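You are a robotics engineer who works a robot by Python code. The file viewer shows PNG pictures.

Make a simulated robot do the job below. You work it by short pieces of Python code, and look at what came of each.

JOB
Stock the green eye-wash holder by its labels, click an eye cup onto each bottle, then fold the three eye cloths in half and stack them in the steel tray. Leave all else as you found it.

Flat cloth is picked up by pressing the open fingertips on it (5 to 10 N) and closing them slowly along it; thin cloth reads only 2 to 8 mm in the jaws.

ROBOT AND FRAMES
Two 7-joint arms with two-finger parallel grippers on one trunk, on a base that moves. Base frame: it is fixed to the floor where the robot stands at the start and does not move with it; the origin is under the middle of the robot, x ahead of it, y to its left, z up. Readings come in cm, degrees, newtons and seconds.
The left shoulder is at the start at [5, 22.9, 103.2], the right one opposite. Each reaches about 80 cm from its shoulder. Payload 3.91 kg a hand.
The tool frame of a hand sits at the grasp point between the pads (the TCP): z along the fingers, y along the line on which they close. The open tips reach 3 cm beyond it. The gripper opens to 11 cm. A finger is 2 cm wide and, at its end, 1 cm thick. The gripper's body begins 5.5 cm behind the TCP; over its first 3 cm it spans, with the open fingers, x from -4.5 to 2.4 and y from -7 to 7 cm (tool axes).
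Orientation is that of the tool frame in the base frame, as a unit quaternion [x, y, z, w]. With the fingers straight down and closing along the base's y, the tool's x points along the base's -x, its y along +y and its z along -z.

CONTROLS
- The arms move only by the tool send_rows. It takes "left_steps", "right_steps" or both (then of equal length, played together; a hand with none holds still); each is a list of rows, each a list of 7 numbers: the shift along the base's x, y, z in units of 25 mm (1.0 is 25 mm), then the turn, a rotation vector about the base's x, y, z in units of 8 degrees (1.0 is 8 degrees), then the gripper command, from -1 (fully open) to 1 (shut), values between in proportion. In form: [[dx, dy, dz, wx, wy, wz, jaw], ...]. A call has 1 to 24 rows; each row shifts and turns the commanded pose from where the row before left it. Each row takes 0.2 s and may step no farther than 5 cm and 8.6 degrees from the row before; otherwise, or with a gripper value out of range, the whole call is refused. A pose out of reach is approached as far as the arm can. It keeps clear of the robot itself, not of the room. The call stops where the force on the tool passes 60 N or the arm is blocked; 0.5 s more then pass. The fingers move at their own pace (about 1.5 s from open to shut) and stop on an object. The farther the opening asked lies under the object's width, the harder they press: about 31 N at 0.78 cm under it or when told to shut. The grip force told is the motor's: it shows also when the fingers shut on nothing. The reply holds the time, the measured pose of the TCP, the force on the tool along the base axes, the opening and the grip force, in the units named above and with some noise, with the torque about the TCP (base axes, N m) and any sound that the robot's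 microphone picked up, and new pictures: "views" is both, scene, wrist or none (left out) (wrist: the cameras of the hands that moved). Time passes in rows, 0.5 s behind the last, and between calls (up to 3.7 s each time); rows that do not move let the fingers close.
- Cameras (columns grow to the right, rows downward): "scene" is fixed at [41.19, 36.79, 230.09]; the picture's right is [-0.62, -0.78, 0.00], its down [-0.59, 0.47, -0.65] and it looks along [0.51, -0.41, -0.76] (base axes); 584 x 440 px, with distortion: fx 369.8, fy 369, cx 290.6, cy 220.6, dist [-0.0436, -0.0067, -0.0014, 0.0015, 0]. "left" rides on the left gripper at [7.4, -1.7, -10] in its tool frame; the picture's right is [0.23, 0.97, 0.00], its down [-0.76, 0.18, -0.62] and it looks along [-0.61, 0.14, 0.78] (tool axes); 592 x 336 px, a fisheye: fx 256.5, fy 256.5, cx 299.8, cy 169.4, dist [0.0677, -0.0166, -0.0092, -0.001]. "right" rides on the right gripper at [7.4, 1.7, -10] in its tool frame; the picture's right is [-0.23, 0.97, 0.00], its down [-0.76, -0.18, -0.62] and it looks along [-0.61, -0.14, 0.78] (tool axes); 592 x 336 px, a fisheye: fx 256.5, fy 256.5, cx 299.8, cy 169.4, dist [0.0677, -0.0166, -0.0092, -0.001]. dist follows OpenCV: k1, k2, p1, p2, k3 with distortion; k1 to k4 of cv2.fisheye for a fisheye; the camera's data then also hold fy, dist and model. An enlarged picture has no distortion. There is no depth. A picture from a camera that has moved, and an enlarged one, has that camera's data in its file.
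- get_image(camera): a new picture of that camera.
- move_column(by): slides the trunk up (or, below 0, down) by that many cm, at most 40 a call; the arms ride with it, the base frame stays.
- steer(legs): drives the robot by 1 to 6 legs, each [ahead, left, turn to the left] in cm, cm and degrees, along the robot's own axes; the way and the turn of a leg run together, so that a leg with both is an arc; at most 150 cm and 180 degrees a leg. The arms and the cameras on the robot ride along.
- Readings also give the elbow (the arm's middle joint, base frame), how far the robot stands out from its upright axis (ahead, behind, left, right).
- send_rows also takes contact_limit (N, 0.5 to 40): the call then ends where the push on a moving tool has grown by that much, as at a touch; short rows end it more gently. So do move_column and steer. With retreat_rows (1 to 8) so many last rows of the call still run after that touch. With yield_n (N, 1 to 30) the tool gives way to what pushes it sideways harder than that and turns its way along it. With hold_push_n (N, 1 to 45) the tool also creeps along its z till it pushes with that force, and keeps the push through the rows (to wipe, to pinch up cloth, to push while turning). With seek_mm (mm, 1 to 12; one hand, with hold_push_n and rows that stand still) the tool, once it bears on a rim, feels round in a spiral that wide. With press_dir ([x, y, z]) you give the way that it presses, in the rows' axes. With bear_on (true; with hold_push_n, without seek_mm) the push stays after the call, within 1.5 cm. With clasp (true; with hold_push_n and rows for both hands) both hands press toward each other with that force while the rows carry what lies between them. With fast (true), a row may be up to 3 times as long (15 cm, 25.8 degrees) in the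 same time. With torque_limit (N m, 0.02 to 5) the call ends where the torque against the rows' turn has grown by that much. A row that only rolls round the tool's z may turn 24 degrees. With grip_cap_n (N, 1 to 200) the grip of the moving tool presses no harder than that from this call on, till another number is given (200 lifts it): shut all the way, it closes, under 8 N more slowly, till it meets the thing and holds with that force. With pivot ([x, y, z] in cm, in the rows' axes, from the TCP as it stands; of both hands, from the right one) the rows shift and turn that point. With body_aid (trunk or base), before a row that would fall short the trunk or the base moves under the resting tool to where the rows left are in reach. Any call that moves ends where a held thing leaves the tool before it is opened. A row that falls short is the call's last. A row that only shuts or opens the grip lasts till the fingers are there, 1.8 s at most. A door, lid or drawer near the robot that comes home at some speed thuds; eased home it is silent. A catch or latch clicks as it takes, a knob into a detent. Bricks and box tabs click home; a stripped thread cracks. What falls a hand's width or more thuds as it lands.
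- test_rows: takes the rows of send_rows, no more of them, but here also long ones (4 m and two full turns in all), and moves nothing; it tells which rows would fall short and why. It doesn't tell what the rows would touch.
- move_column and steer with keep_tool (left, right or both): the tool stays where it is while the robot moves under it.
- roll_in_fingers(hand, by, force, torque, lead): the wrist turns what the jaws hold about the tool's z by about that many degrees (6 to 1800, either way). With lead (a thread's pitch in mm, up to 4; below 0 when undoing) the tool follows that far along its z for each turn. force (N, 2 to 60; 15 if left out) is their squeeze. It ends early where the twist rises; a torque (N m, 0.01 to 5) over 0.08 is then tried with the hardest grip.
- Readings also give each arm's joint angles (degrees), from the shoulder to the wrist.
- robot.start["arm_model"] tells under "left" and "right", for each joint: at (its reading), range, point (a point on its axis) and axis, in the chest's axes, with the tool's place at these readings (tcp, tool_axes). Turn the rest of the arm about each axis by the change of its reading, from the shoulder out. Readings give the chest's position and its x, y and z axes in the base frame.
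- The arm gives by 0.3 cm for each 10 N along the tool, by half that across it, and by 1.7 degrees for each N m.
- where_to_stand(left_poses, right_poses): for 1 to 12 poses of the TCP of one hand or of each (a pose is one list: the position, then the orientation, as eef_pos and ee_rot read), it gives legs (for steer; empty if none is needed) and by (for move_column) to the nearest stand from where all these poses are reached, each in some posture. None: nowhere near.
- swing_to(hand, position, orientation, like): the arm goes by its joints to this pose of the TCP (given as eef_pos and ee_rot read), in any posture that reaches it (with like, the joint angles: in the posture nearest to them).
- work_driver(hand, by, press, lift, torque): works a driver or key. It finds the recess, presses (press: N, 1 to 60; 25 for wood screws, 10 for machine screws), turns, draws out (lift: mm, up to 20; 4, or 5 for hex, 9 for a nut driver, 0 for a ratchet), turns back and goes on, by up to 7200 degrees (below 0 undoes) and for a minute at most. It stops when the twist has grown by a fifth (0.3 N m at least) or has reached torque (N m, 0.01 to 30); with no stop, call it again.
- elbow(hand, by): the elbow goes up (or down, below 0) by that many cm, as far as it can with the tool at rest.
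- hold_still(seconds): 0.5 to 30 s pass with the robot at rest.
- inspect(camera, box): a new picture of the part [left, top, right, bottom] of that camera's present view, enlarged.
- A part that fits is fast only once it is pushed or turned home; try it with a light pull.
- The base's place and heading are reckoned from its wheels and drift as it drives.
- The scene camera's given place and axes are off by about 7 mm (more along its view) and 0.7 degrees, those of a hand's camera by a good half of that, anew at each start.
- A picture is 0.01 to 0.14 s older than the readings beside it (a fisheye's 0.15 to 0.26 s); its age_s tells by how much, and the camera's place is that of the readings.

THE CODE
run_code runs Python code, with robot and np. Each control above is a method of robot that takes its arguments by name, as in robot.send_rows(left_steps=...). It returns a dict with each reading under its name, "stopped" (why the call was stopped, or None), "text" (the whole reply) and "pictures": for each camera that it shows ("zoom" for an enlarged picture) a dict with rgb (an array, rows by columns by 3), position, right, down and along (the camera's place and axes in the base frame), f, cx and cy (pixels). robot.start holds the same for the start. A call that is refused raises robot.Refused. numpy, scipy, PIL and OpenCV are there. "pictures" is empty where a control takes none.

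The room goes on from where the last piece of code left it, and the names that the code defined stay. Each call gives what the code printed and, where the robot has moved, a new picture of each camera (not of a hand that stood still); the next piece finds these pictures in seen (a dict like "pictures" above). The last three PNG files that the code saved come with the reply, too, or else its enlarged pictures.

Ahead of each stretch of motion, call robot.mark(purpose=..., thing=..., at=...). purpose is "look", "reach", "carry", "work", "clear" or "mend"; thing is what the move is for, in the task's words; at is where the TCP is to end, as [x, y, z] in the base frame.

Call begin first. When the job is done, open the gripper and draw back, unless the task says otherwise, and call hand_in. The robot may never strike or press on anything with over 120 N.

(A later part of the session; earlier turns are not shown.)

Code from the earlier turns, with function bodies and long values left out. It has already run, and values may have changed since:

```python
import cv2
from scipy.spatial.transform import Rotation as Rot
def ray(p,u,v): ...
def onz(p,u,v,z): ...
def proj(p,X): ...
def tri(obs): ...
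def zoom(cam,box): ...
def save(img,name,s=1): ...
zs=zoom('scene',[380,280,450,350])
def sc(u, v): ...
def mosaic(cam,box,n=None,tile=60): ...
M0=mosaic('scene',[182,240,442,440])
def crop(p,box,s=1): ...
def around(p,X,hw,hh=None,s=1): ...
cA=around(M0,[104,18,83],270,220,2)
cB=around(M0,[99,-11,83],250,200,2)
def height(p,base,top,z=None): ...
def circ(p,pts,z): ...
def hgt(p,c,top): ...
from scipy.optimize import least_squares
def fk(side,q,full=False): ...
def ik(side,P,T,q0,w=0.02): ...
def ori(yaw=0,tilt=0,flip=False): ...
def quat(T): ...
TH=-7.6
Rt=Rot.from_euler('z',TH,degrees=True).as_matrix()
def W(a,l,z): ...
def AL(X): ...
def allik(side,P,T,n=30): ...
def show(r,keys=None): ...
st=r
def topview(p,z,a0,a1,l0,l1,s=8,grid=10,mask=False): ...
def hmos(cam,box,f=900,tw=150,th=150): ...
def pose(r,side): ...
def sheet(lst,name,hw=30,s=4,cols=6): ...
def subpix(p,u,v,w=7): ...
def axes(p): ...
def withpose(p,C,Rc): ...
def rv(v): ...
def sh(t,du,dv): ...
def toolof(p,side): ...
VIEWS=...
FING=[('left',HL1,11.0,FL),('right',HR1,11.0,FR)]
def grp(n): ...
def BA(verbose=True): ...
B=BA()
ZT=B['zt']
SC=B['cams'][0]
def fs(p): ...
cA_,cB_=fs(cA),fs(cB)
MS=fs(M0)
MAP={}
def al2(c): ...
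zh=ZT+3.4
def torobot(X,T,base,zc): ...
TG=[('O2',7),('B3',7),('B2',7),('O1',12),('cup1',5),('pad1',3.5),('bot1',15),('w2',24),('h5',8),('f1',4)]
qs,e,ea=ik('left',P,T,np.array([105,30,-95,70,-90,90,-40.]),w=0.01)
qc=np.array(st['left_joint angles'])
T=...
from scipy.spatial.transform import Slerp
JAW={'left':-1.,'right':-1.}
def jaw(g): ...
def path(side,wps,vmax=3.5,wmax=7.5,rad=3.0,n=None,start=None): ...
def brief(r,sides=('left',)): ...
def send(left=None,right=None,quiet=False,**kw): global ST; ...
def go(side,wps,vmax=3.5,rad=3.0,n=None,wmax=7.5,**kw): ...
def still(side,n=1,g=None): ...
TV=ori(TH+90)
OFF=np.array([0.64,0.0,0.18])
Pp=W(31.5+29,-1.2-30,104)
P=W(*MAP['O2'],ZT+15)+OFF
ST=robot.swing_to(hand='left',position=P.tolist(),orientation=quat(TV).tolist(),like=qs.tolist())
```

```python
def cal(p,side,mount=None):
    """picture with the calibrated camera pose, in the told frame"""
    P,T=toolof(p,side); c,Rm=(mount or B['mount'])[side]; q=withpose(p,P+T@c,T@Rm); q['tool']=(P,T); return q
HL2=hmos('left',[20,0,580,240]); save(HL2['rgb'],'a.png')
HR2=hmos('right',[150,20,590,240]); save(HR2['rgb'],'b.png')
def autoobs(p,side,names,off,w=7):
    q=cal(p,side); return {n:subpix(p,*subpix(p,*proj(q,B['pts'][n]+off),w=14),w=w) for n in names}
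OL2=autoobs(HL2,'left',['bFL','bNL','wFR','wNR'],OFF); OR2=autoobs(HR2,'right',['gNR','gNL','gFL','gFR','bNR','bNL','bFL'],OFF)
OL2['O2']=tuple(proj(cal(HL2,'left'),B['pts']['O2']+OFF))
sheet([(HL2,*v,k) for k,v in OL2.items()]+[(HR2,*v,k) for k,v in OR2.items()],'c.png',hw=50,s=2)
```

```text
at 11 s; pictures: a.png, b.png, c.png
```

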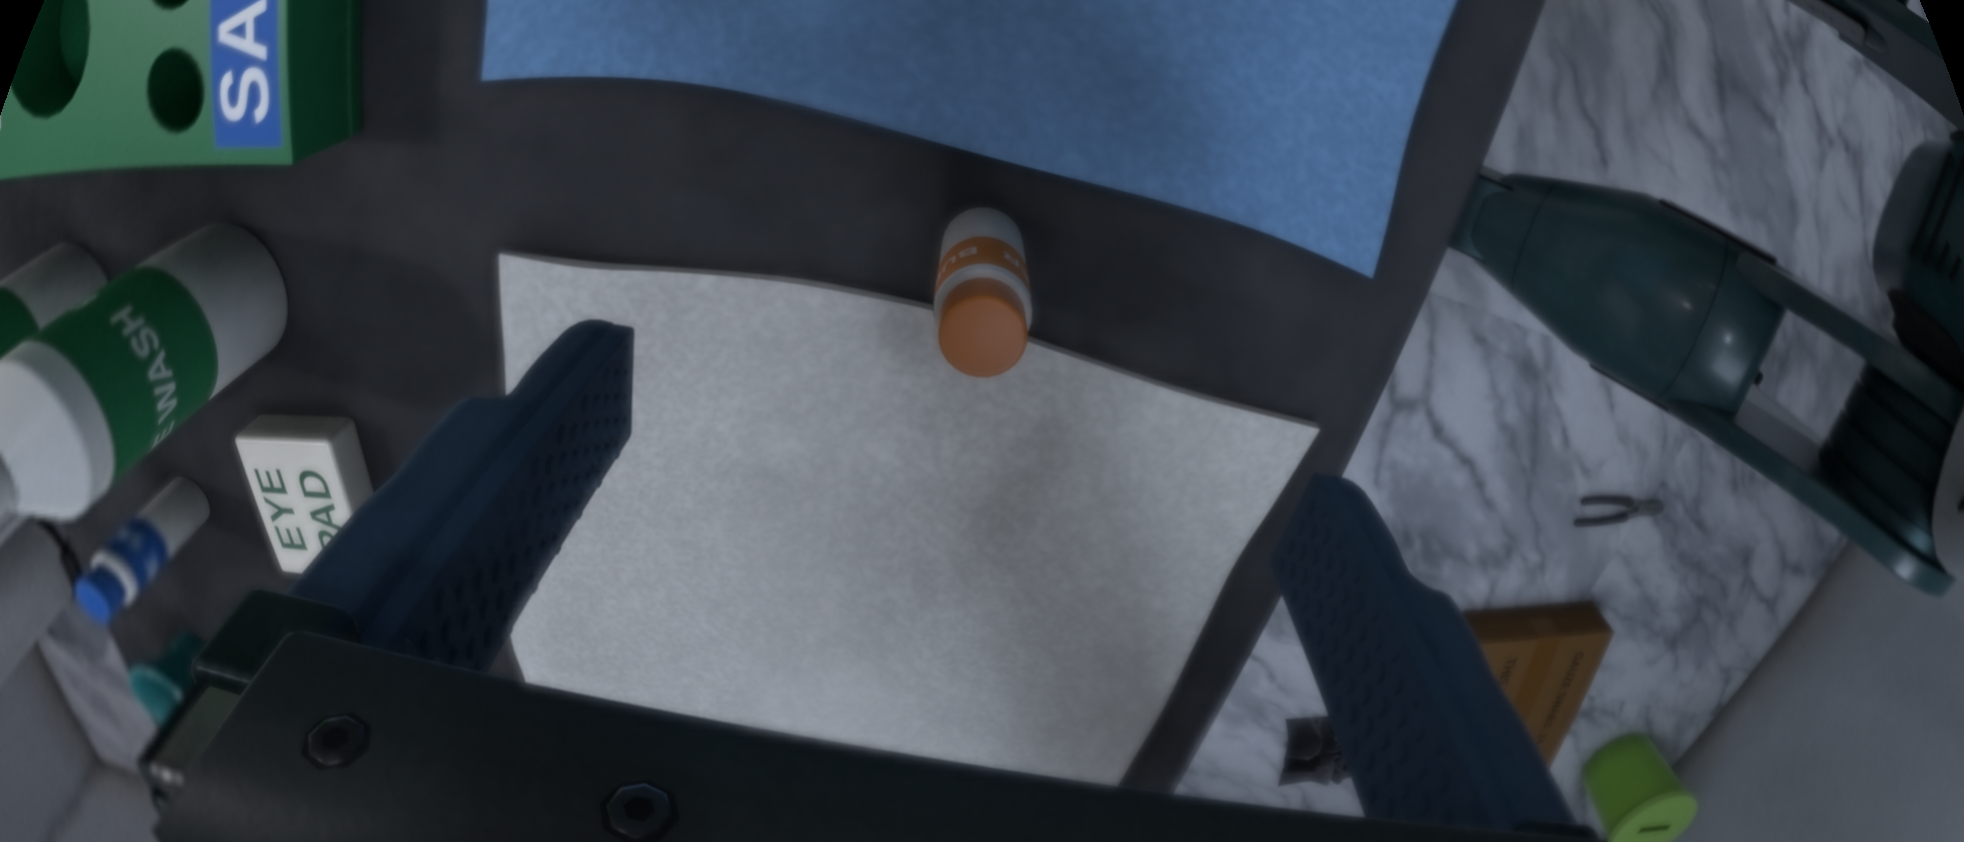

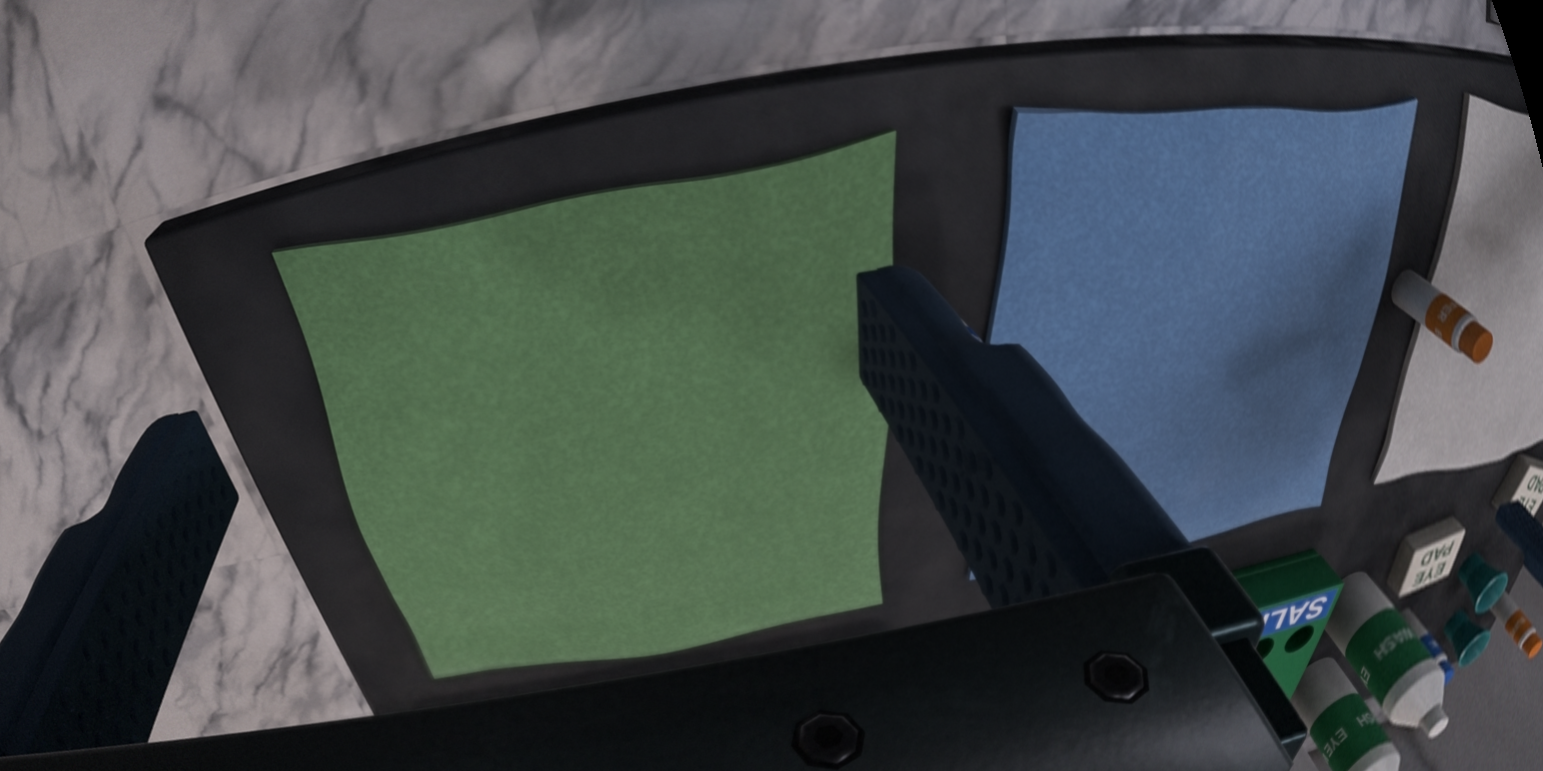

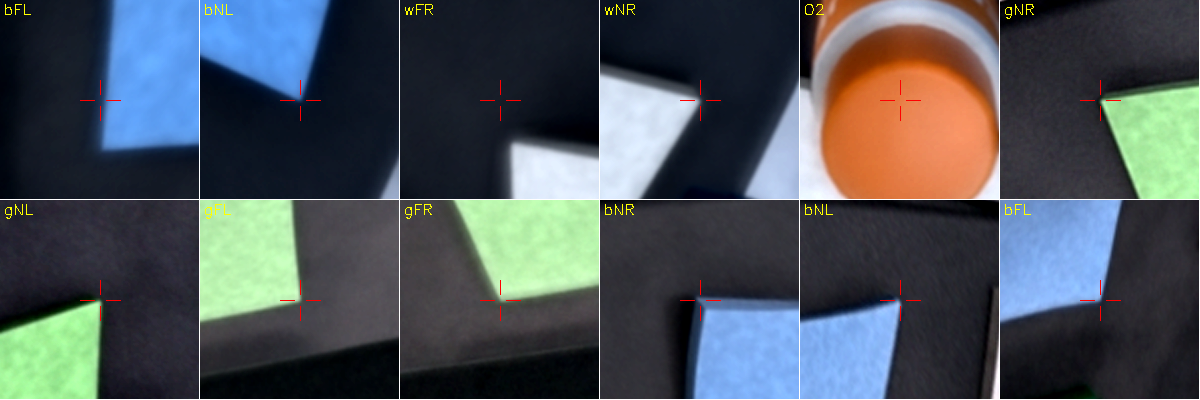

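```python
OL2['bFL']=subpix(HL2,482,80); OL2['wFR']=subpix(HL2,499,253); OL2['O2']=(982.5,334.5)
OR2['bNR']=(OR2['bNR'][0]+2,OR2['bNR'][1]+4)
VIEWS+= [dict(p=HL2,cam='left',stand=1,obs=OL2,sig=1.5),dict(p=HR2,cam='right',stand=1,obs=OR2,sig=1.5)]
B=BA()
def told(i,X):
    """map point -> told frame, as view i sees it"""
    v=VIEWS[i]; C,Rc=B['cams'][i]; q=cal(v['p'],v['cam']); return q['position']+axes(q)@Rc.T@(np.array(X)-C)
print('O2 top',AL(told(5,B['pts']['O2'])),'tcp',AL(cal(HL2,'left')['tool'][0]), 'table',[told(5,B['pts'][k])[2]-0.37 for k in ('bFL','bNL','wFR','wNR')])
q=cal(HL2,'left')
for u,v in [(1500,175),(1660,197),(1780,265),(1875,265),(1935,143),(1800,10)]:
    o,d=ray(q,u,v); o=AL(o); d=AL(d); print((u,v),[(o+d*(z-o[2])/d[2]).round(0).tolist() for z in (20,50,78,90)])
```

```text
scene [ 0.    0.17  0.19  0.44 -0.05  0.1 ] +- [0.44 0.45 0.64 0.19 0.21 0.32]
left [ 0.03  0.23  0.75  0.02  0.1  -0.16] +- [0.07 0.07 0.2  0.24 0.22 0.12]
right [-0.03  0.03  0.22  0.22  0.51 -0.13] +- [0.07 0.07 0.21 0.22 0.22 0.12]
zt [79.98] +- [0.31]
fw [0.97 0.17] +- [0.02 0.16]
hcloth [0.37] +- [0.1]
hvial [6.53] +- [0.13]
('s', 1) [-0.55 -0.13 -0.21] +- [0.36 0.43 0.37]
('v', 1) [-0.1   0.25 -0.15  0.14 -0.   -0.02] +- [0.17 0.18 0.15 0.21 0.23 0.19]
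('v', 2) [ 0.02 -0.04  0.21  0.12  0.15  0.12] +- [0.14 0.15 0.13 0.19 0.23 0.19]
('v', 3) [ 0.02 -0.01  0.03 -0.04 -0.02  0.02] +- [0.24 0.24 0.22 0.26 0.29 0.29]
('v', 4) [ 0.01 -0.    0.01  0.   -0.01 -0.01] +- [0.24 0.24 0.22 0.27 0.28 0.29]
('v', 5) [-0.01 -0.12 -0.11 -0.05  0.18 -0.44] +- [0.18 0.17 0.15 0.27 0.25 0.22]
('v', 6) [ 0.08 -0.07  0.06  0.1  -0.05  0.18] +- [0.18 0.19 0.16 0.21 0.23 0.19]
0 {'wFL': 0.1, 'wFR': 0.3, 'wNR': 0.2, 'bFL': 0.8, 'bFR': 0.3, 'bNR': 1.1, 'bNL': 0.2, 'gFL': 0.4, 'gFR': 0.3, 'gNR': 0.3, 'gNL': 0.3, 'B3': 0.5, 'O2': 0.7}
1 {'gNR': 0.8, 'gNL': 0.7, 'gFL': 0.3, 'bNR': 2.0, 'bNL': 0.4, 'bFL': 0.8, 'wNR': 0.1, 'wNL': 0.0, 'wFL': 0.1, 'wFR': 0.1, 'B3': 0.8, 'O2': 0.6}
2 {'gNR': 0.2, 'gNL': 1.1, 'gFL': 0.4, 'gFR': 0.2, 'bFR': 0.4, 'wFR': 0.5, 'wFL': 0.2, 'B3': 0.3, 'O2': 0.6}
3 {'gNR': 0.1}
4 {'wNL': 0.0}
5 {'bFL': 0.8, 'bNL': 0.0, 'wFR': 0.3, 'wNR': 0.2, 'O2': 0.4}
6 {'gNR': 0.4, 'gNL': 0.9, 'gFL': 0.4, 'gFR': 0.5, 'bNR': 2.6, 'bNL': 1.4, 'bFL': 0.6}
f0 [0.0, 0.2, -0.3, 1.4, 0.5, -0.4, -0.3, -0.9]
f1 [-0.1, -0.2, 0.2, -0.1, -0.7, 0.7, 0.7, -0.6]
O2 top [74.72 15.12 86.63] tcp [74.84 14.88 95.  ] table [np.float64(80.19557647965314), np.float64(80.0021188940645), np.float64(80.1216929127493), np.float64(80.05593636760116)]
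(1500, 175) [[24.0, 11.0, 20.0], [42.0, 10.0, 50.0], [60.0, 9.0, 78.0], [67.0, 8.0, 90.0]]
(1660, 197) [[4.0, 5.0, 20.0], [29.0, 6.0, 50.0], [53.0, 7.0, 78.0], [64.0, 7.0, 90.0]]
(1780, 265) [[-19.0, 4.0, 20.0], [15.0, 5.0, 50.0], [46.0, 7.0, 78.0], [60.0, 7.0, 90.0]]
(1875, 265) [[-36.0, -4.0, 20.0], [4.0, 0.0, 50.0], [41.0, 4.0, 78.0], [57.0, 6.0, 90.0]]
(1935, 143) [[-39.0, -24.0, 20.0], [2.0, -13.0, 50.0], [40.0, -2.0, 78.0], [57.0, 2.0, 90.0]]
(1800, 10) [[-5.0, -24.0, 20.0], [24.0, -13.0, 50.0], [51.0, -2.0, 78.0], [62.0, 3.0, 90.0]]
at 11 s; pictures: none, as the robot has not moved
```

```python
ZT=80.1
def fitcirc(p,c,z,r,search=0.3,arc=(0,360),fixr=False,sign=0,s=60,half=None,ch=None,draw=True):
    """circle at height z near c=(a,l); angles from +a toward +l; returns centre, radius, picture"""
    half=half or r+1.2; im=topview(p,z,c[0]-half,c[0]+half,c[1]-half,c[1]+half,s=s,grid=0)
    g=cv2.GaussianBlur(np.sqrt(im.astype(np.float32)+4),(0,0),1.5); cc=np.array(c,float); rr=r
    arcs=arc if isinstance(arc[0],(tuple,list)) else [arc]
    th=np.radians(np.concatenate([np.arange(a,b,4.) for a,b in arcs])); N=np.c_[np.cos(th),np.sin(th)]
    def px(Q): return ((c[1]+half-Q[...,1])*s).astype(np.float32),((c[0]+half-Q[...,0])*s).astype(np.float32)
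    for se in (search,search*0.6,0.1):
        d=np.arange(-se,se+1e-6,0.01); Q=cc+N[:,None,:]*(rr+d)[None,:,None]
        pr=cv2.remap(g,*px(Q),cv2.INTER_LINEAR); gr=np.gradient(pr,axis=1)
        m=np.linalg.norm(gr,axis=2) if not sign else sign*(gr.sum(2) if ch is None else gr@np.array(ch,float))
        k=m.argmax(1); E=Q[np.arange(len(th)),k]
        f=lambda x:np.linalg.norm(E-x[:2],axis=1)-(r if fixr else x[2])
        x=least_squares(f,[*cc,rr],loss='cauchy',f_scale=0.025).x; cc=x[:2]; rr=r if fixr else x[2]
    inl=np.mean(np.abs(f(x))<0.04)
    im=np.ascontiguousarray((255*(im/max(np.percentile(im,99.5),1)).clip(0,1)**0.8).astype(np.uint8))
    for t in np.radians(np.arange(0,360,8)):
        u,v=px(cc+rr*np.array([np.cos(t),np.sin(t)])); cv2.circle(im,(int(round(float(u))),int(round(float(v)))),1,(255,0,255),-1)
    return cc,rr,inl,im
def shot(side='left',box=(150,0,450,220)): return cal(hmos(side,list(box)),side)
def row(ims,name):
    h=max(i.shape[0] for i in ims); save(np.hstack([np.pad(i,((0,h-i.shape[0]),(0,4),(0,0))) for i in ims]),name)
def tcp(side='left'): return AL(pose(ST,side)[0])
go('left',[(W(74.72,15.12,ZT+6.7),TV,4.6)],vmax=2.2)
H=shot(); save(H['rgb'],'a.png')
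c,r_,inl,im=fitcirc(H,tcp()[:2],ZT+6.53,0.9); print(c,r_,inl,AL(H['tool'][0]))
c2,r2,inl,im2=fitcirc(H,tcp()[:2],ZT,1.08,arc=(195,345),fixr=True); print(c2,r2,inl)
row([im,im2],'b.png')
```

```text
left al [74.69 15.1  86.73] z-axis [-0. -0. -1.] yaw 89.9 F [0.1, -0.1, 0.0] M [0.01, 0.01, 0.0] gap 4.59 grip 0.1 elbow z 110.3
  stopped: None ["left joints allow a turn about the tool's z of: [140.0, -190.0]"]
[74.61 14.85] 0.8901575418906155 0.8222222222222222 [74.56 15.21 86.74]
[74.57 14.91] 1.08 1.0
at 12 s; pictures: scene, left, a.png, b.png
```

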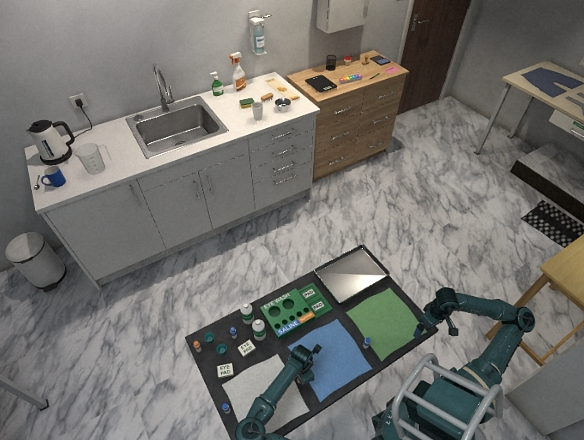

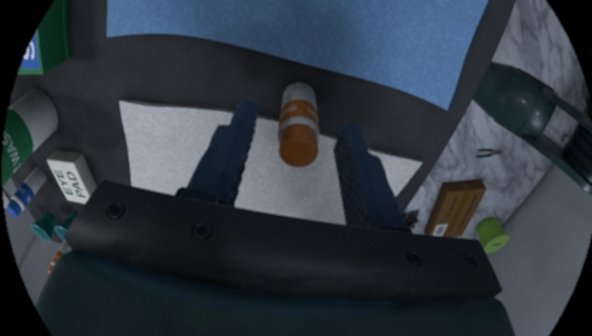

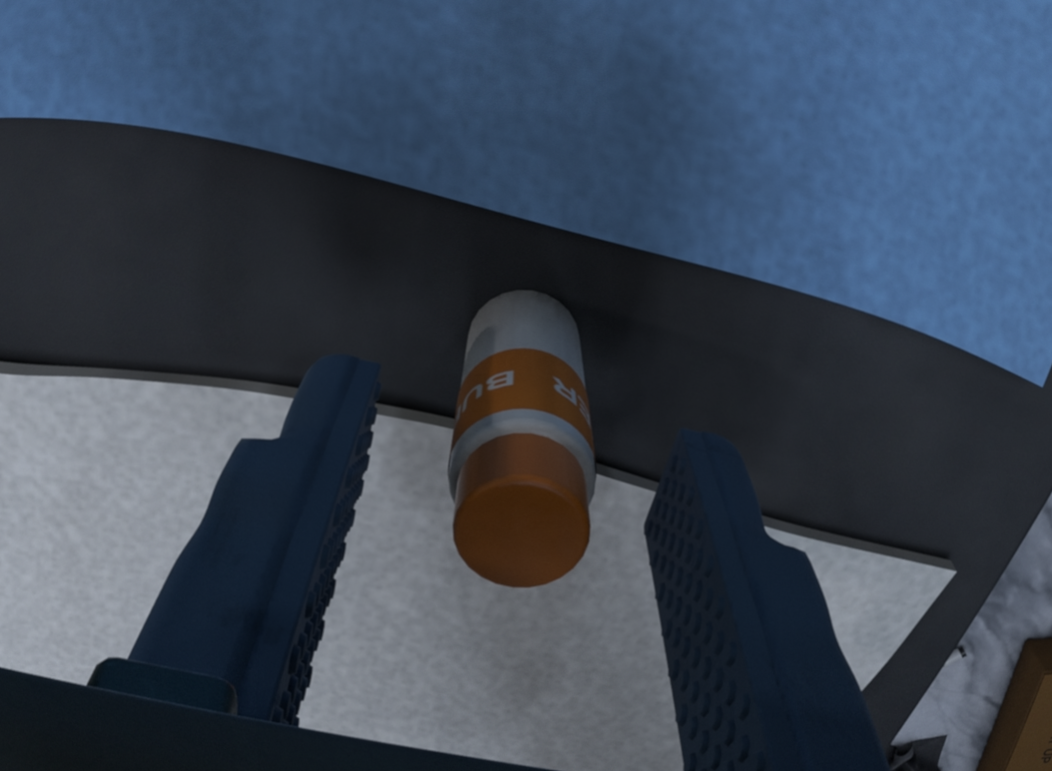

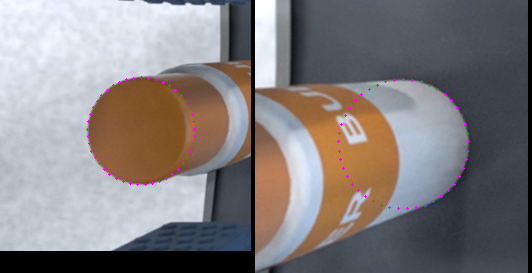

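```python
HL3=hmos('left',[20,0,480,220]); q=cal(HL3,'left')
OL3={n:subpix(HL3,(u-20)*900/256.5,v*900/256.5,w=12) for n,(u,v) in dict(bFL=(107,36),wFR=(120,100),wNR=(422,162),bNL=(447,109)).items()}
OL3={n:subpix(HL3,*v) for n,v in OL3.items()}
OL3['O2']=tuple(proj(q,W(*c,ZT+6.53)))
FL3=proj(withpose(HL3,*B['mount']['left']),[[a*.97,b*(4.6+.17)/2,3] for b in (-1,1) for a in (1,-1)])
sheet([(HL3,*v,k) for k,v in OL3.items()]+[(HL3,*v,'f') for v in FL3],'c.png',hw=30,s=4,cols=5)
for p,nm in ((cal(HL2,'left'),'hi'),(q,'lo')):
    print(nm,fitcirc(p,(74.65,15),ZT+6.53,0.9)[:3],fitcirc(p,(74.65,15),ZT,1.08,arc=(195,345),fixr=True)[:3])
```

```text
hi (array([74.75, 14.97]), np.float64(1.089029984481349), np.float64(0.5)) (array([74.74, 15.11]), 1.08, np.float64(1.0))
lo (array([74.61, 14.86]), np.float64(0.8862301147061199), np.float64(0.8222222222222222)) (array([74.57, 14.91]), 1.08, np.float64(1.0))
at 12 s; pictures: c.png
```

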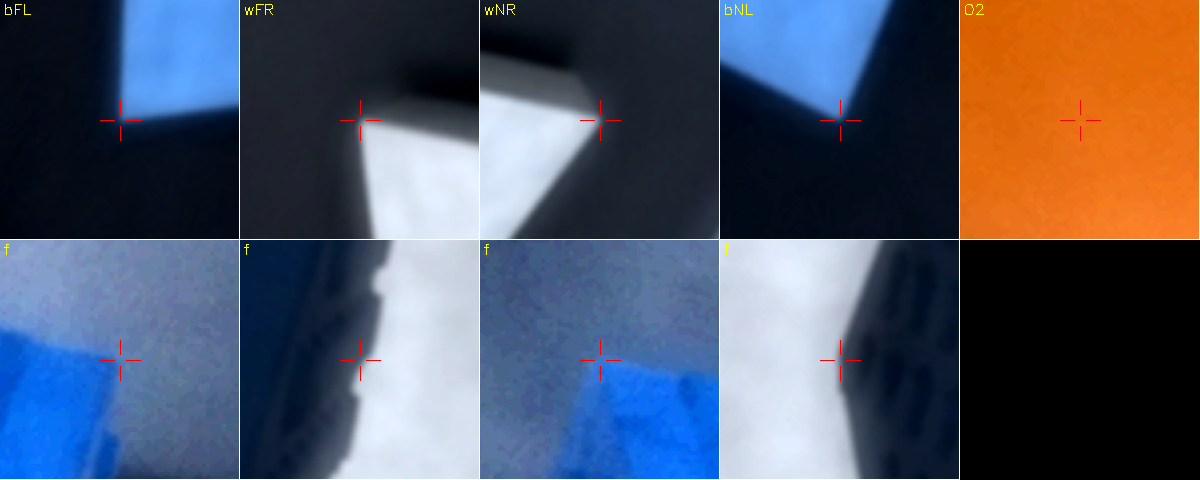

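```python
VIEWS.append(dict(p=HL3,cam='left',stand=1,obs=OL3,sig=1.5))
FING.append(('left',HL3,4.6,[tuple(FL3[0]),(np.nan,np.nan),tuple(FL3[2]),tuple(FL3[3])]))
B=BA()
for i in (5,7): print(i,'O2',AL(told(i,B['pts']['O2'])),'tool',AL(VIEWS[i]['tool'][0]),Rot.from_matrix(VIEWS[i]['tool'][1]@TV.T).as_rotvec(degrees=True),[round(told(i,B['pts'][k])[2]-0.37,2) for k in ('bFL','bNL','wFR','wNR')])
robot.mark(purpose='reach',thing='buffer vial',at=pose(ST,'left')[0].tolist())
send(left=still('left',1,0),grip_cap_n=18)
H=shot(); 
c,r_,inl,im=fitcirc(H,tcp()[:2]+[-.1,-.2],ZT+6.53,0.9); print(c,r_,inl,AL(H['tool'][0]))
c2,r2,inl,im2=fitcirc(H,tcp()[:2]+[-.1,-.2],ZT,1.08,arc=(195,345),fixr=True); print(c2,r2,inl)
row([im,im2],'b.png')
```

```text
scene [-0.05  0.13  0.12  0.43 -0.06  0.05] +- [0.44 0.44 0.6  0.19 0.21 0.32]
left [ 0.05  0.22  0.73 -0.01  0.02 -0.17] +- [0.05 0.06 0.08 0.23 0.19 0.11]
right [-0.03  0.04  0.21  0.26  0.52 -0.15] +- [0.07 0.06 0.08 0.22 0.22 0.12]
zt [79.89] +- [0.23]
fw [0.97 0.18] +- [0.01 0.05]
hcloth [0.36] +- [0.1]
hvial [6.57] +- [0.12]
('s', 1) [-0.48 -0.19 -0.24] +- [0.35 0.42 0.37]
('v', 1) [-0.15  0.29 -0.2   0.2   0.08  0.09] +- [0.16 0.17 0.15 0.2  0.23 0.17]
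('v', 2) [ 0.02 -0.01  0.15  0.11  0.17  0.17] +- [0.13 0.13 0.13 0.19 0.23 0.18]
('v', 3) [ 0.01 -0.    0.02 -0.02 -0.01  0.02] +- [0.24 0.24 0.22 0.26 0.29 0.29]
('v', 4) [ 0.   -0.01 -0.02 -0.03  0.01 -0.01] +- [0.24 0.24 0.22 0.27 0.28 0.29]
('v', 5) [-0.05 -0.04 -0.21 -0.16  0.24 -0.32] +- [0.14 0.14 0.14 0.26 0.22 0.19]
('v', 6) [ 0.07 -0.09  0.01  0.09 -0.06  0.23] +- [0.17 0.19 0.16 0.2  0.23 0.18]
('v', 7) [ 0.1  -0.12  0.28  0.21 -0.16 -0.29] +- [0.14 0.13 0.15 0.27 0.2  0.19]
0 {'wFL': 0.1, 'wFR': 0.6, 'wNR': 0.2, 'bFL': 0.9, 'bFR': 0.2, 'bNR': 1.1, 'bNL': 0.2, 'gFL': 0.3, 'gFR': 0.3, 'gNR': 0.3, 'gNL': 0.3, 'B3': 0.5, 'O2': 0.6}
1 {'gNR': 0.8, 'gNL': 0.8, 'gFL': 0.3, 'bNR': 2.1, 'bNL': 0.5, 'bFL': 0.9, 'wNR': 0.2, 'wNL': 0.0, 'wFL': 0.1, 'wFR': 0.3, 'B3': 0.9, 'O2': 0.5}
2 {'gNR': 0.3, 'gNL': 1.0, 'gFL': 0.3, 'gFR': 0.1, 'bFR': 0.3, 'wFR': 0.4, 'wFL': 0.2, 'B3': 0.3, 'O2': 0.6}
3 {'gNR': 0.1}
4 {'wNL': 0.1}
5 {'bFL': 0.6, 'bNL': 0.2, 'wFR': 0.5, 'wNR': 0.2, 'O2': 0.9}
6 {'gNR': 0.4, 'gNL': 0.8, 'gFL': 0.4, 'gFR': 0.5, 'bNR': 2.6, 'bNL': 1.2, 'bFL': 0.5}
7 {'bFL': 0.5, 'wFR': 1.1, 'wNR': 0.4, 'bNL': 0.3, 'O2': 0.5}
f0 [0.1, 0.4, -0.1, 1.4, 0.5, -0.4, -0.3, -0.9]
f1 [-0.2, -0.3, 0.1, -0.2, -0.6, 0.8, 0.8, -0.5]
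f2 [-0.1, -0.1, 0.0, 0.0, -0.0, -0.1, -0.0, 0.1]
5 O2 [74.72 15.12 86.66] tool [74.84 14.88 95.  ] [ 0.15 -0.29 -0.19] [np.float64(80.21), np.float64(79.98), np.float64(80.11), np.float64(80.03)]
7 O2 [74.54 15.15 86.17] tool [74.56 15.21 86.74] [-0.08  0.05 -0.12] [np.float64(79.65), np.float64(79.58), np.float64(79.52), np.float64(79.59)]
left al [74.68 15.12 86.85] z-axis [-0. -0. -1.] yaw 89.9 F [0.1, -0.1, 0.0] M [0.02, 0.0, 0.0] gap 2.07 grip 17.9 elbow z 110.3
  stopped: None ["left joints allow a turn about the tool's z of: [140.0, -190.0]"]
[74.57 15.18] 0.935977944449349 0.7222222222222222 [74.55 15.22 86.83]
[74.54 15.04] 1.08 1.0
at 13 s; pictures: scene, left, b.png
```

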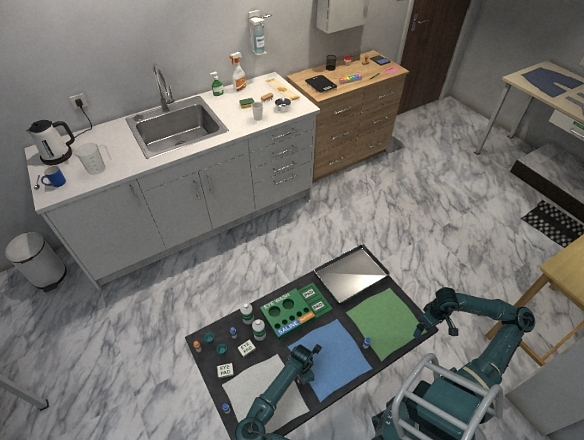

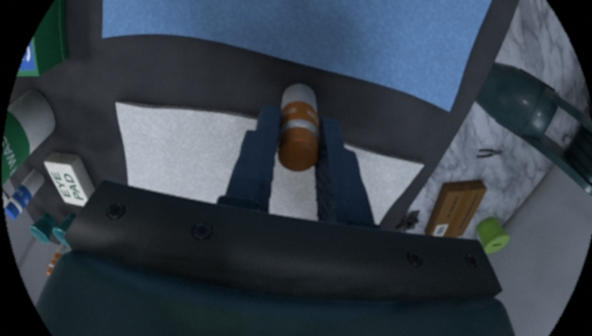

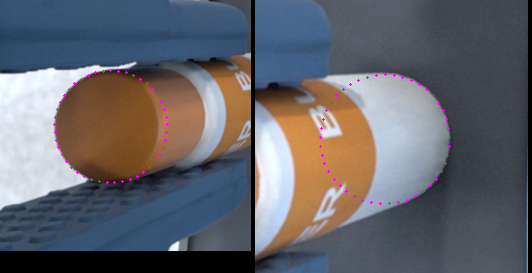

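```python
HL3=hmos('left',[20,0,480,220]); q=cal(HL3,'left')
OL3={n:subpix(HL3,(u-20)*900/256.5,v*900/256.5,w=12) for n,(u,v) in dict(bFL=(102,37),wFR=(116,102),wNR=(425,164),bNL=(450,111)).items()}
OL3={n:subpix(HL3,*v) for n,v in OL3.items()}
VIEWS[7]=dict(p=HL3,cam='left',stand=1,obs=OL3,sig=1.5)
B=BA()
for i in (5,7): print(i,'O2',AL(told(i,B['pts']['O2'])),'tool',AL(VIEWS[i]['tool'][0]),[float(round(told(i,B['pts'][k])[2]-0.36,2)) for k in ('bFL','bNL','wFR','wNR')])
save(crop(HL3,[750,200,1250,700],2)['rgb'],'a.png')
```

```text
scene [ 0.    0.18  0.23  0.42 -0.05  0.1 ] +- [0.44 0.45 0.6  0.19 0.21 0.32]
left [ 0.03  0.22  0.73 -0.03  0.07 -0.16] +- [0.06 0.06 0.08 0.23 0.2  0.12]
right [-0.04  0.03  0.21  0.21  0.56 -0.14] +- [0.07 0.06 0.08 0.22 0.22 0.12]
zt [80.05] +- [0.22]
fw [0.97 0.18] +- [0.01 0.05]
hcloth [0.37] +- [0.1]
hvial [6.52] +- [0.13]
('s', 1) [-0.54 -0.11 -0.28] +- [0.35 0.42 0.37]
('v', 1) [-0.15  0.26 -0.14  0.14  0.03  0.07] +- [0.16 0.17 0.15 0.2  0.23 0.17]
('v', 2) [ 0.01 -0.01  0.23  0.1   0.17  0.16] +- [0.13 0.13 0.12 0.19 0.23 0.18]
('v', 3) [ 0.02 -0.01  0.04 -0.05 -0.02  0.02] +- [0.24 0.24 0.22 0.26 0.29 0.29]
('v', 4) [ 0.01  0.    0.01  0.01 -0.01 -0.01] +- [0.24 0.24 0.22 0.27 0.28 0.29]
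('v', 5) [-0.06 -0.09 -0.08 -0.09  0.2  -0.33] +- [0.15 0.14 0.13 0.27 0.24 0.19]
('v', 6) [ 0.1  -0.05  0.06  0.11 -0.07  0.23] +- [0.17 0.18 0.16 0.2  0.23 0.18]
('v', 7) [ 0.08 -0.08 -0.08  0.11  0.   -0.27] +- [0.15 0.13 0.14 0.29 0.26 0.2 ]
0 {'wFL': 0.1, 'wFR': 0.5, 'wNR': 0.2, 'bFL': 1.0, 'bFR': 0.3, 'bNR': 1.1, 'bNL': 0.3, 'gFL': 0.4, 'gFR': 0.3, 'gNR': 0.4, 'gNL': 0.3, 'B3': 0.5, 'O2': 0.7}
1 {'gNR': 0.8, 'gNL': 0.7, 'gFL': 0.2, 'bNR': 2.0, 'bNL': 0.5, 'bFL': 1.0, 'wNR': 0.0, 'wNL': 0.0, 'wFL': 0.1, 'wFR': 0.2, 'B3': 0.8, 'O2': 0.6}
2 {'gNR': 0.2, 'gNL': 1.1, 'gFL': 0.4, 'gFR': 0.1, 'bFR': 0.4, 'wFR': 0.5, 'wFL': 0.2, 'B3': 0.4, 'O2': 0.6}
3 {'gNR': 0.2}
4 {'wNL': 0.1}
5 {'bFL': 0.2, 'bNL': 0.2, 'wFR': 0.5, 'wNR': 0.2, 'O2': 0.3}
6 {'gNR': 0.4, 'gNL': 0.9, 'gFL': 0.3, 'gFR': 0.5, 'bNR': 2.5, 'bNL': 1.3, 'bFL': 0.5}
7 {'bFL': 0.9, 'wFR': 0.9, 'wNR': 0.2, 'bNL': 0.3}
f0 [0.0, 0.4, -0.2, 1.4, 0.5, -0.5, -0.3, -0.9]
f1 [-0.1, -0.3, 0.2, -0.2, -0.7, 0.8, 0.7, -0.5]
f2 [-0.1, -0.1, 0.0, 0.0, 0.1, -0.1, -0.0, 0.1]
5 O2 [74.72 15.12 86.65] tool [74.84 14.88 95.  ] [80.27, 80.05, 80.15, 80.09]
7 O2 [74.55 15.07 86.65] tool [74.55 15.22 86.83] [80.24, 80.09, 80.1, 80.11]
at 13 s; pictures: a.png
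```

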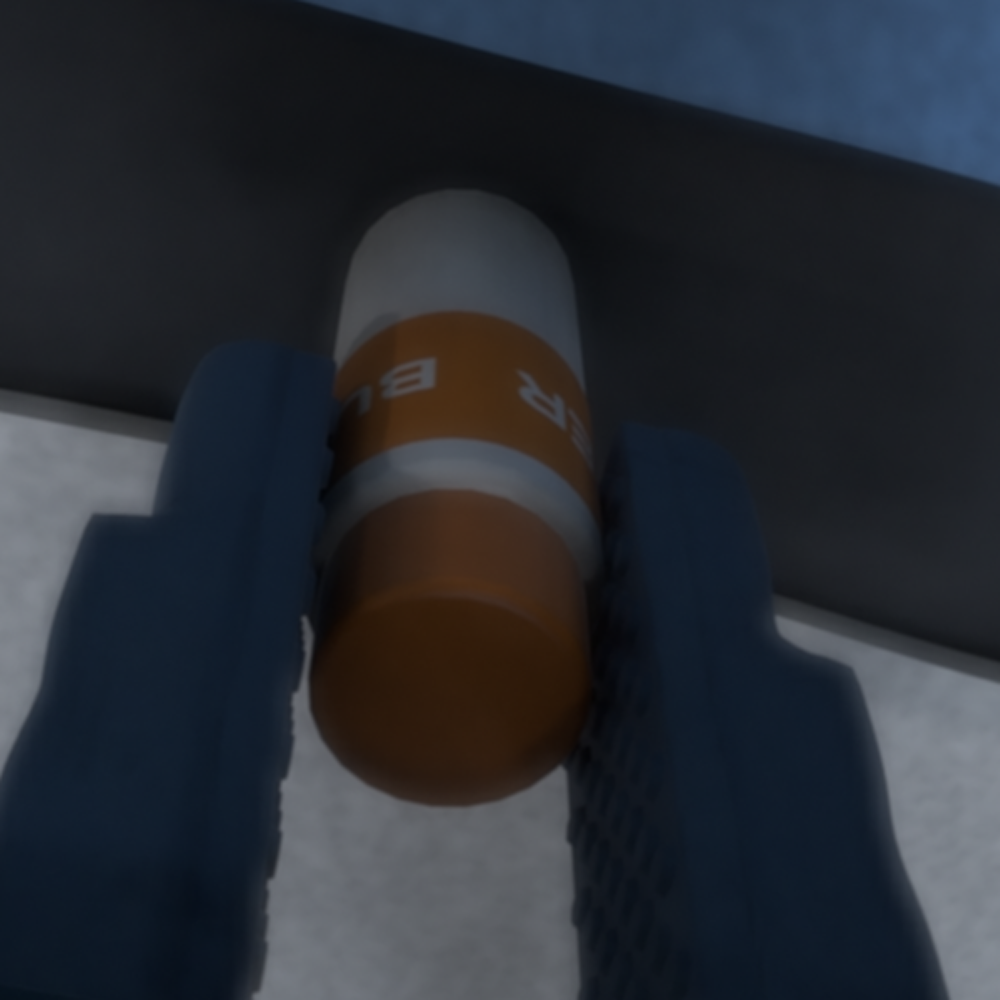

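```python
ZT=80.13
DEL=pose(ST,'left')[0]-cal(HL3,'left')['tool'][0]; print(AL(DEL))
def shot(side='left',box=(150,0,450,220)):
    q=cal(hmos(side,list(box)),side)
    return q
def go(side,wps,vmax=3.5,rad=3.0,n=None,wmax=7.5,settle=0,**kw):
    R_=path(side,wps,vmax=vmax,rad=rad,n=n,wmax=wmax); R_+=[[0]*6+[R_[-1][6]] for i in range(settle)]
    return send(**{side:R_},**kw)
def drive(a,l,yaw,**kw):
    global ST
    x,y,h=ST['robot x, y, heading']; D=W(a,l,0)-[x,y,0]; th=yaw+TH-h
    d=rv([0,0,-h-th/2])@D/np.sinc(np.radians(th)/2/np.pi)
    ST=robot.steer(legs=[[float(d[0]),float(d[1]),float(th)]],**kw)
    x,y,h=ST['robot x, y, heading']; print('base',AL([x,y,0])[:2],h-TH,'t',ST['time_s']); brief(ST,('left','right'))
robot.mark(purpose='carry',thing='buffer vial',at=(W(*MAP['h5'],ZT+7.1)).tolist())
go('left',[(pose(ST,'left')[0]+[0,0,8],None,None)])
drive(42,1,-22)
```

```text
[ 0.13 -0.1   0.02]
left al [74.67 15.14 94.84] z-axis [-0. -0. -1.] yaw 89.9 F [-0.1, 0.0, -0.3] M [0.01, -0.01, 0.0] gap 2.07 grip 17.8 elbow z 113.98
  stopped: None ["left joints allow a turn about the tool's z of: [140.0, -200.0]"]
base [42.22  0.45] -20.799999999999997 t 16.3
left al [88.41  0.64 94.83] z-axis [-0. -0. -1.] yaw 68.9 F [0.0, 0.1, -0.3] M [-0.02, 0.0, 0.0] gap 2.07 grip 17.5 elbow z 114.0
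right al [ 58.61 -37.5  104.01] z-axis [ 0.  0. -1.] yaw -21.2 F [-0.1, 0.0, 0.1] M [0.01, -0.01, 0.0] gap 11.0 grip 0.2 elbow z 112.42
at 16 s; pictures: scene, right, left
```

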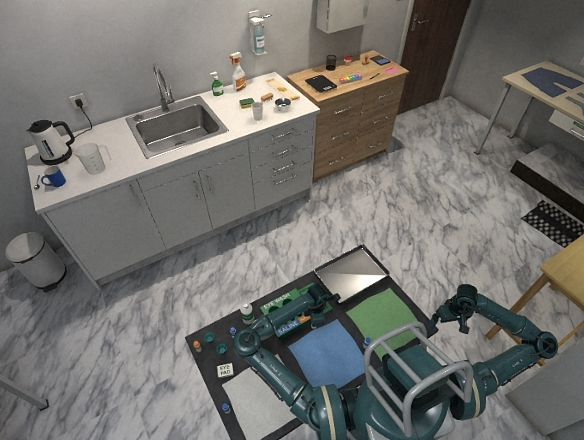

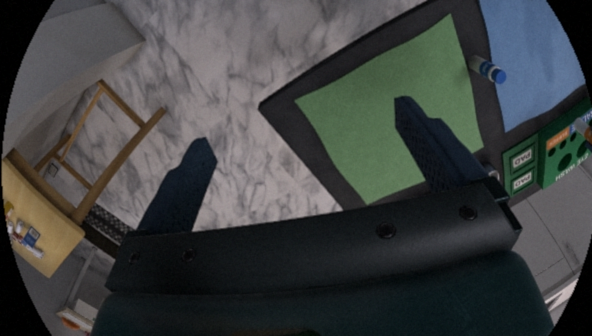

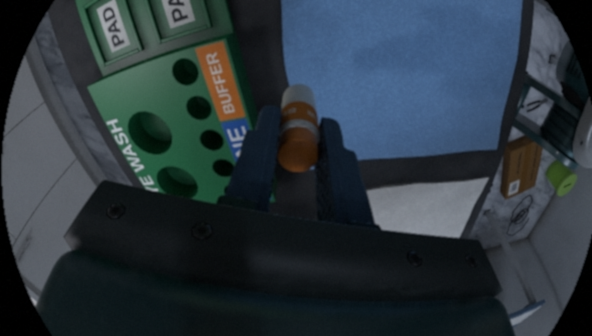

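```python
H4=shot(box=(60,0,520,220))
save(topview(H4,ZT+3.4,88,112,-16,16,s=30,grid=5),'a.png')
ims=[]
for n in ('h2','h3','h4','h5'):
    c,r_,inl,im=fitcirc(H4,MAP[n]+[0.3,0.3],ZT+3.4,1.25,search=0.6,sign=1); print(n,c,c-MAP[n],r_,inl); ims.append(im)
c,r_,inl,im=fitcirc(H4,MAP['w2']+[.3,.3],ZT+3.4,2.65,search=0.6,sign=1,s=40); print(c,c-MAP['w2'],r_,inl); ims.append(im)
row(ims,'b.png')
```

```text
h2 [97.56  8.99] [0.16 1.04] 1.205669401448633 0.8333333333333334
h3 [97.66  5.43] [0.23 1.11] 1.2193145804080368 1.0
h4 [97.77  1.85] [0.33 1.14] 1.2261076374647841 1.0
h5 [97.92 -2.29] [0.45 0.63] 1.6988845406024955 0.4777777777777778
[104.5    3.07] [0.44 0.83] 3.040833491729249 0.35555555555555557
at 16 s; pictures: a.png, b.png
```

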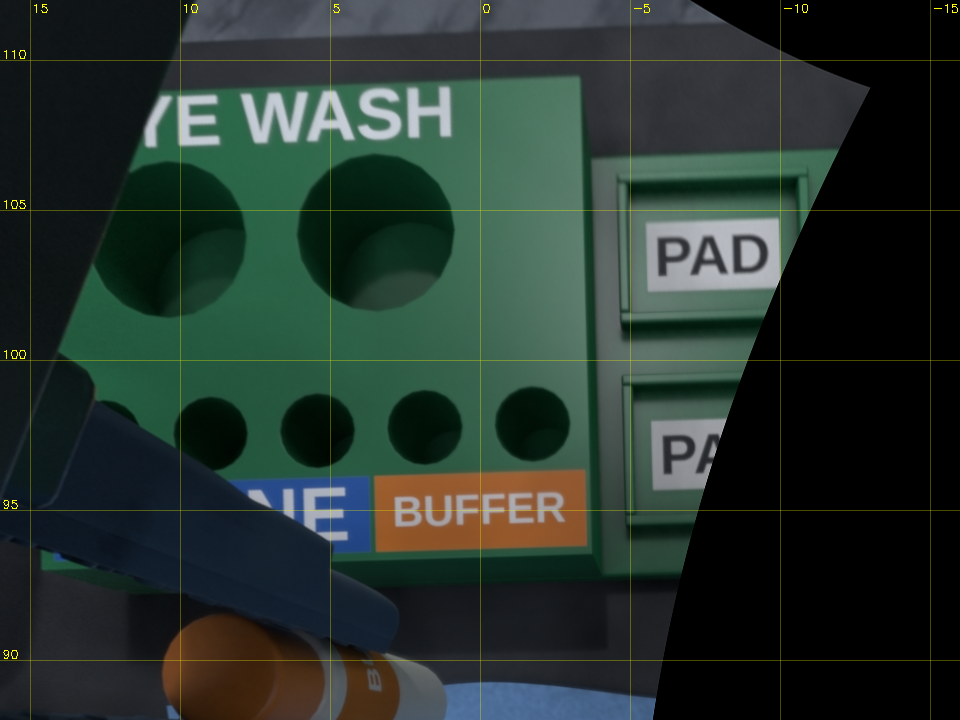

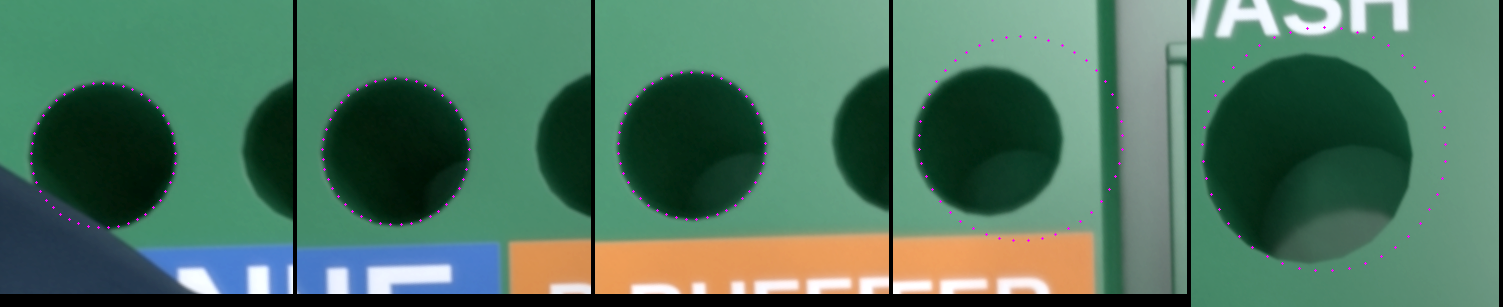

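```python
DELal=AL(DEL)*[1,1,0]
def to(a,l,z): return W(a,l,z)+Rt@DELal      # camera-frame target -> commanded TCP
ZH=ZT+3.3
go('left',[(to(97.88,-1.74+0.16,ZH+1.0+6.7),TV,None)],vmax=2.5,settle=2)
H5=shot(box=(100,0,480,220)); save(H5['rgb'],'a.png')
print(AL(H5['tool'][0]))
save(topview(H5,ZH,92,110,-10,12,s=40,grid=5),'b.png')
```

```text
left al [98.05 -1.68 91.04] z-axis [ 0.01 -0.   -1.  ] yaw 89.9 F [-0.2, 0.0, -0.1] M [-0.01, -0.03, 0.0] gap 2.07 grip 17.4 elbow z 112.01
  stopped: None ["left joints allow a turn about the tool's z of: [150.0, -190.0]"]
[97.93 -1.58 91.06]
at 18 s; pictures: scene, left, a.png, b.png
```

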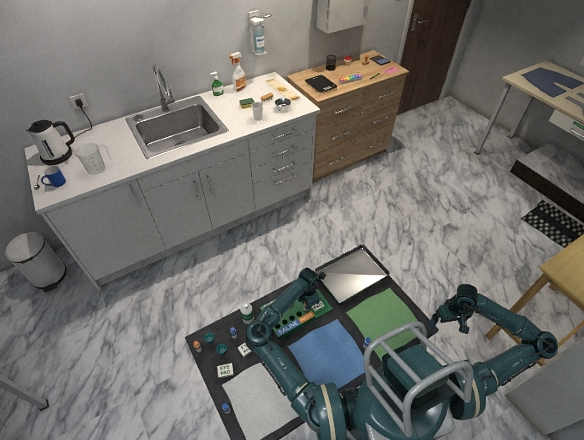

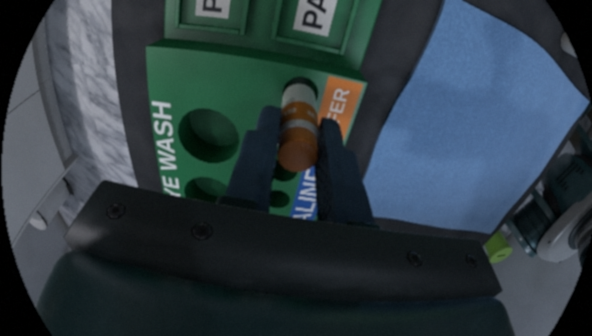

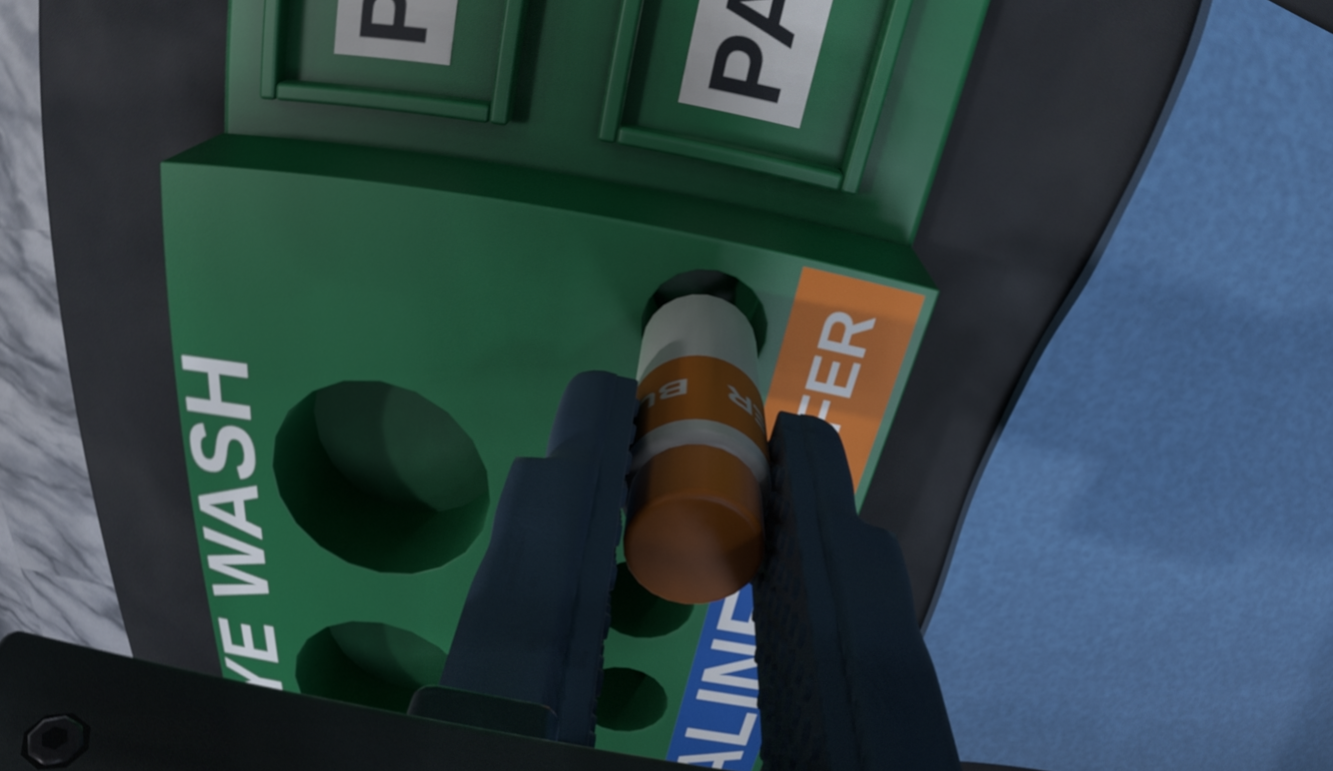

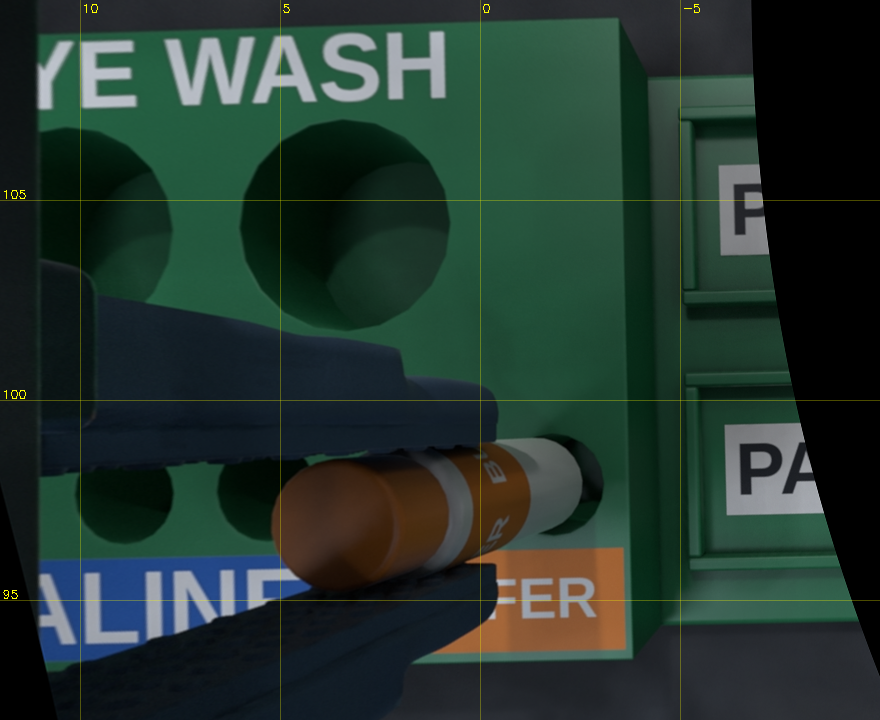

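```python
ims=[]
for z in (ZH-0.2,ZH,ZH+0.2):
    h5=fitcirc(H5,(97.88,-1.8),z,1.24,search=0.2,sign=1,arc=(170,350))
    h2=fitcirc(H5,(97.6,8.9),z,1.24,search=0.3,sign=1,arc=(70,290))
    w2=fitcirc(H5,(104.35,3.35),z,2.62,search=0.3,sign=1,s=40)
    print(round(z,2),h5[:3],h2[:3],np.linalg.norm(h5[0]-h2[0])/3,w2[:3])
    if z==ZH: ims+=[h5[3],h2[3],w2[3]]
zb=H5['tool'][0][2]-6.7
vb=fitcirc(H5,(97.95,-1.74),zb,1.08,search=0.15,arc=(200,340),fixr=True,sign=-1); print('foot',vb[:3],zb); ims.append(vb[3]); row(ims,'a.png')
```

```text
83.23 (array([97.88, -1.74]), np.float64(1.2784091392686523), np.float64(1.0)) (array([97.62,  9.11]), np.float64(1.222504430870245), np.float64(1.0)) 3.6154907088441086 (array([104.44,   3.52]), np.float64(2.6448785229862453), np.float64(1.0))
83.43 (array([97.9 , -1.82]), np.float64(1.262717609779898), np.float64(1.0)) (array([97.63,  8.9 ]), np.float64(1.2072803962866945), np.float64(1.0)) 3.574100281547611 (array([104.38,   3.38]), np.float64(2.611605182211324), np.float64(1.0))
83.63 (array([97.92, -1.89]), np.float64(1.2498918753966344), np.float64(1.0)) (array([97.66,  8.7 ]), np.float64(1.1952891694142644), np.float64(1.0)) 3.5321216548477703 (array([104.32,   3.24]), np.float64(2.583248406581847), np.float64(1.0))
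foot (array([97.98, -1.79]), 1.08, np.float64(1.0)) 84.35582221657009
at 18 s; pictures: a.png
```

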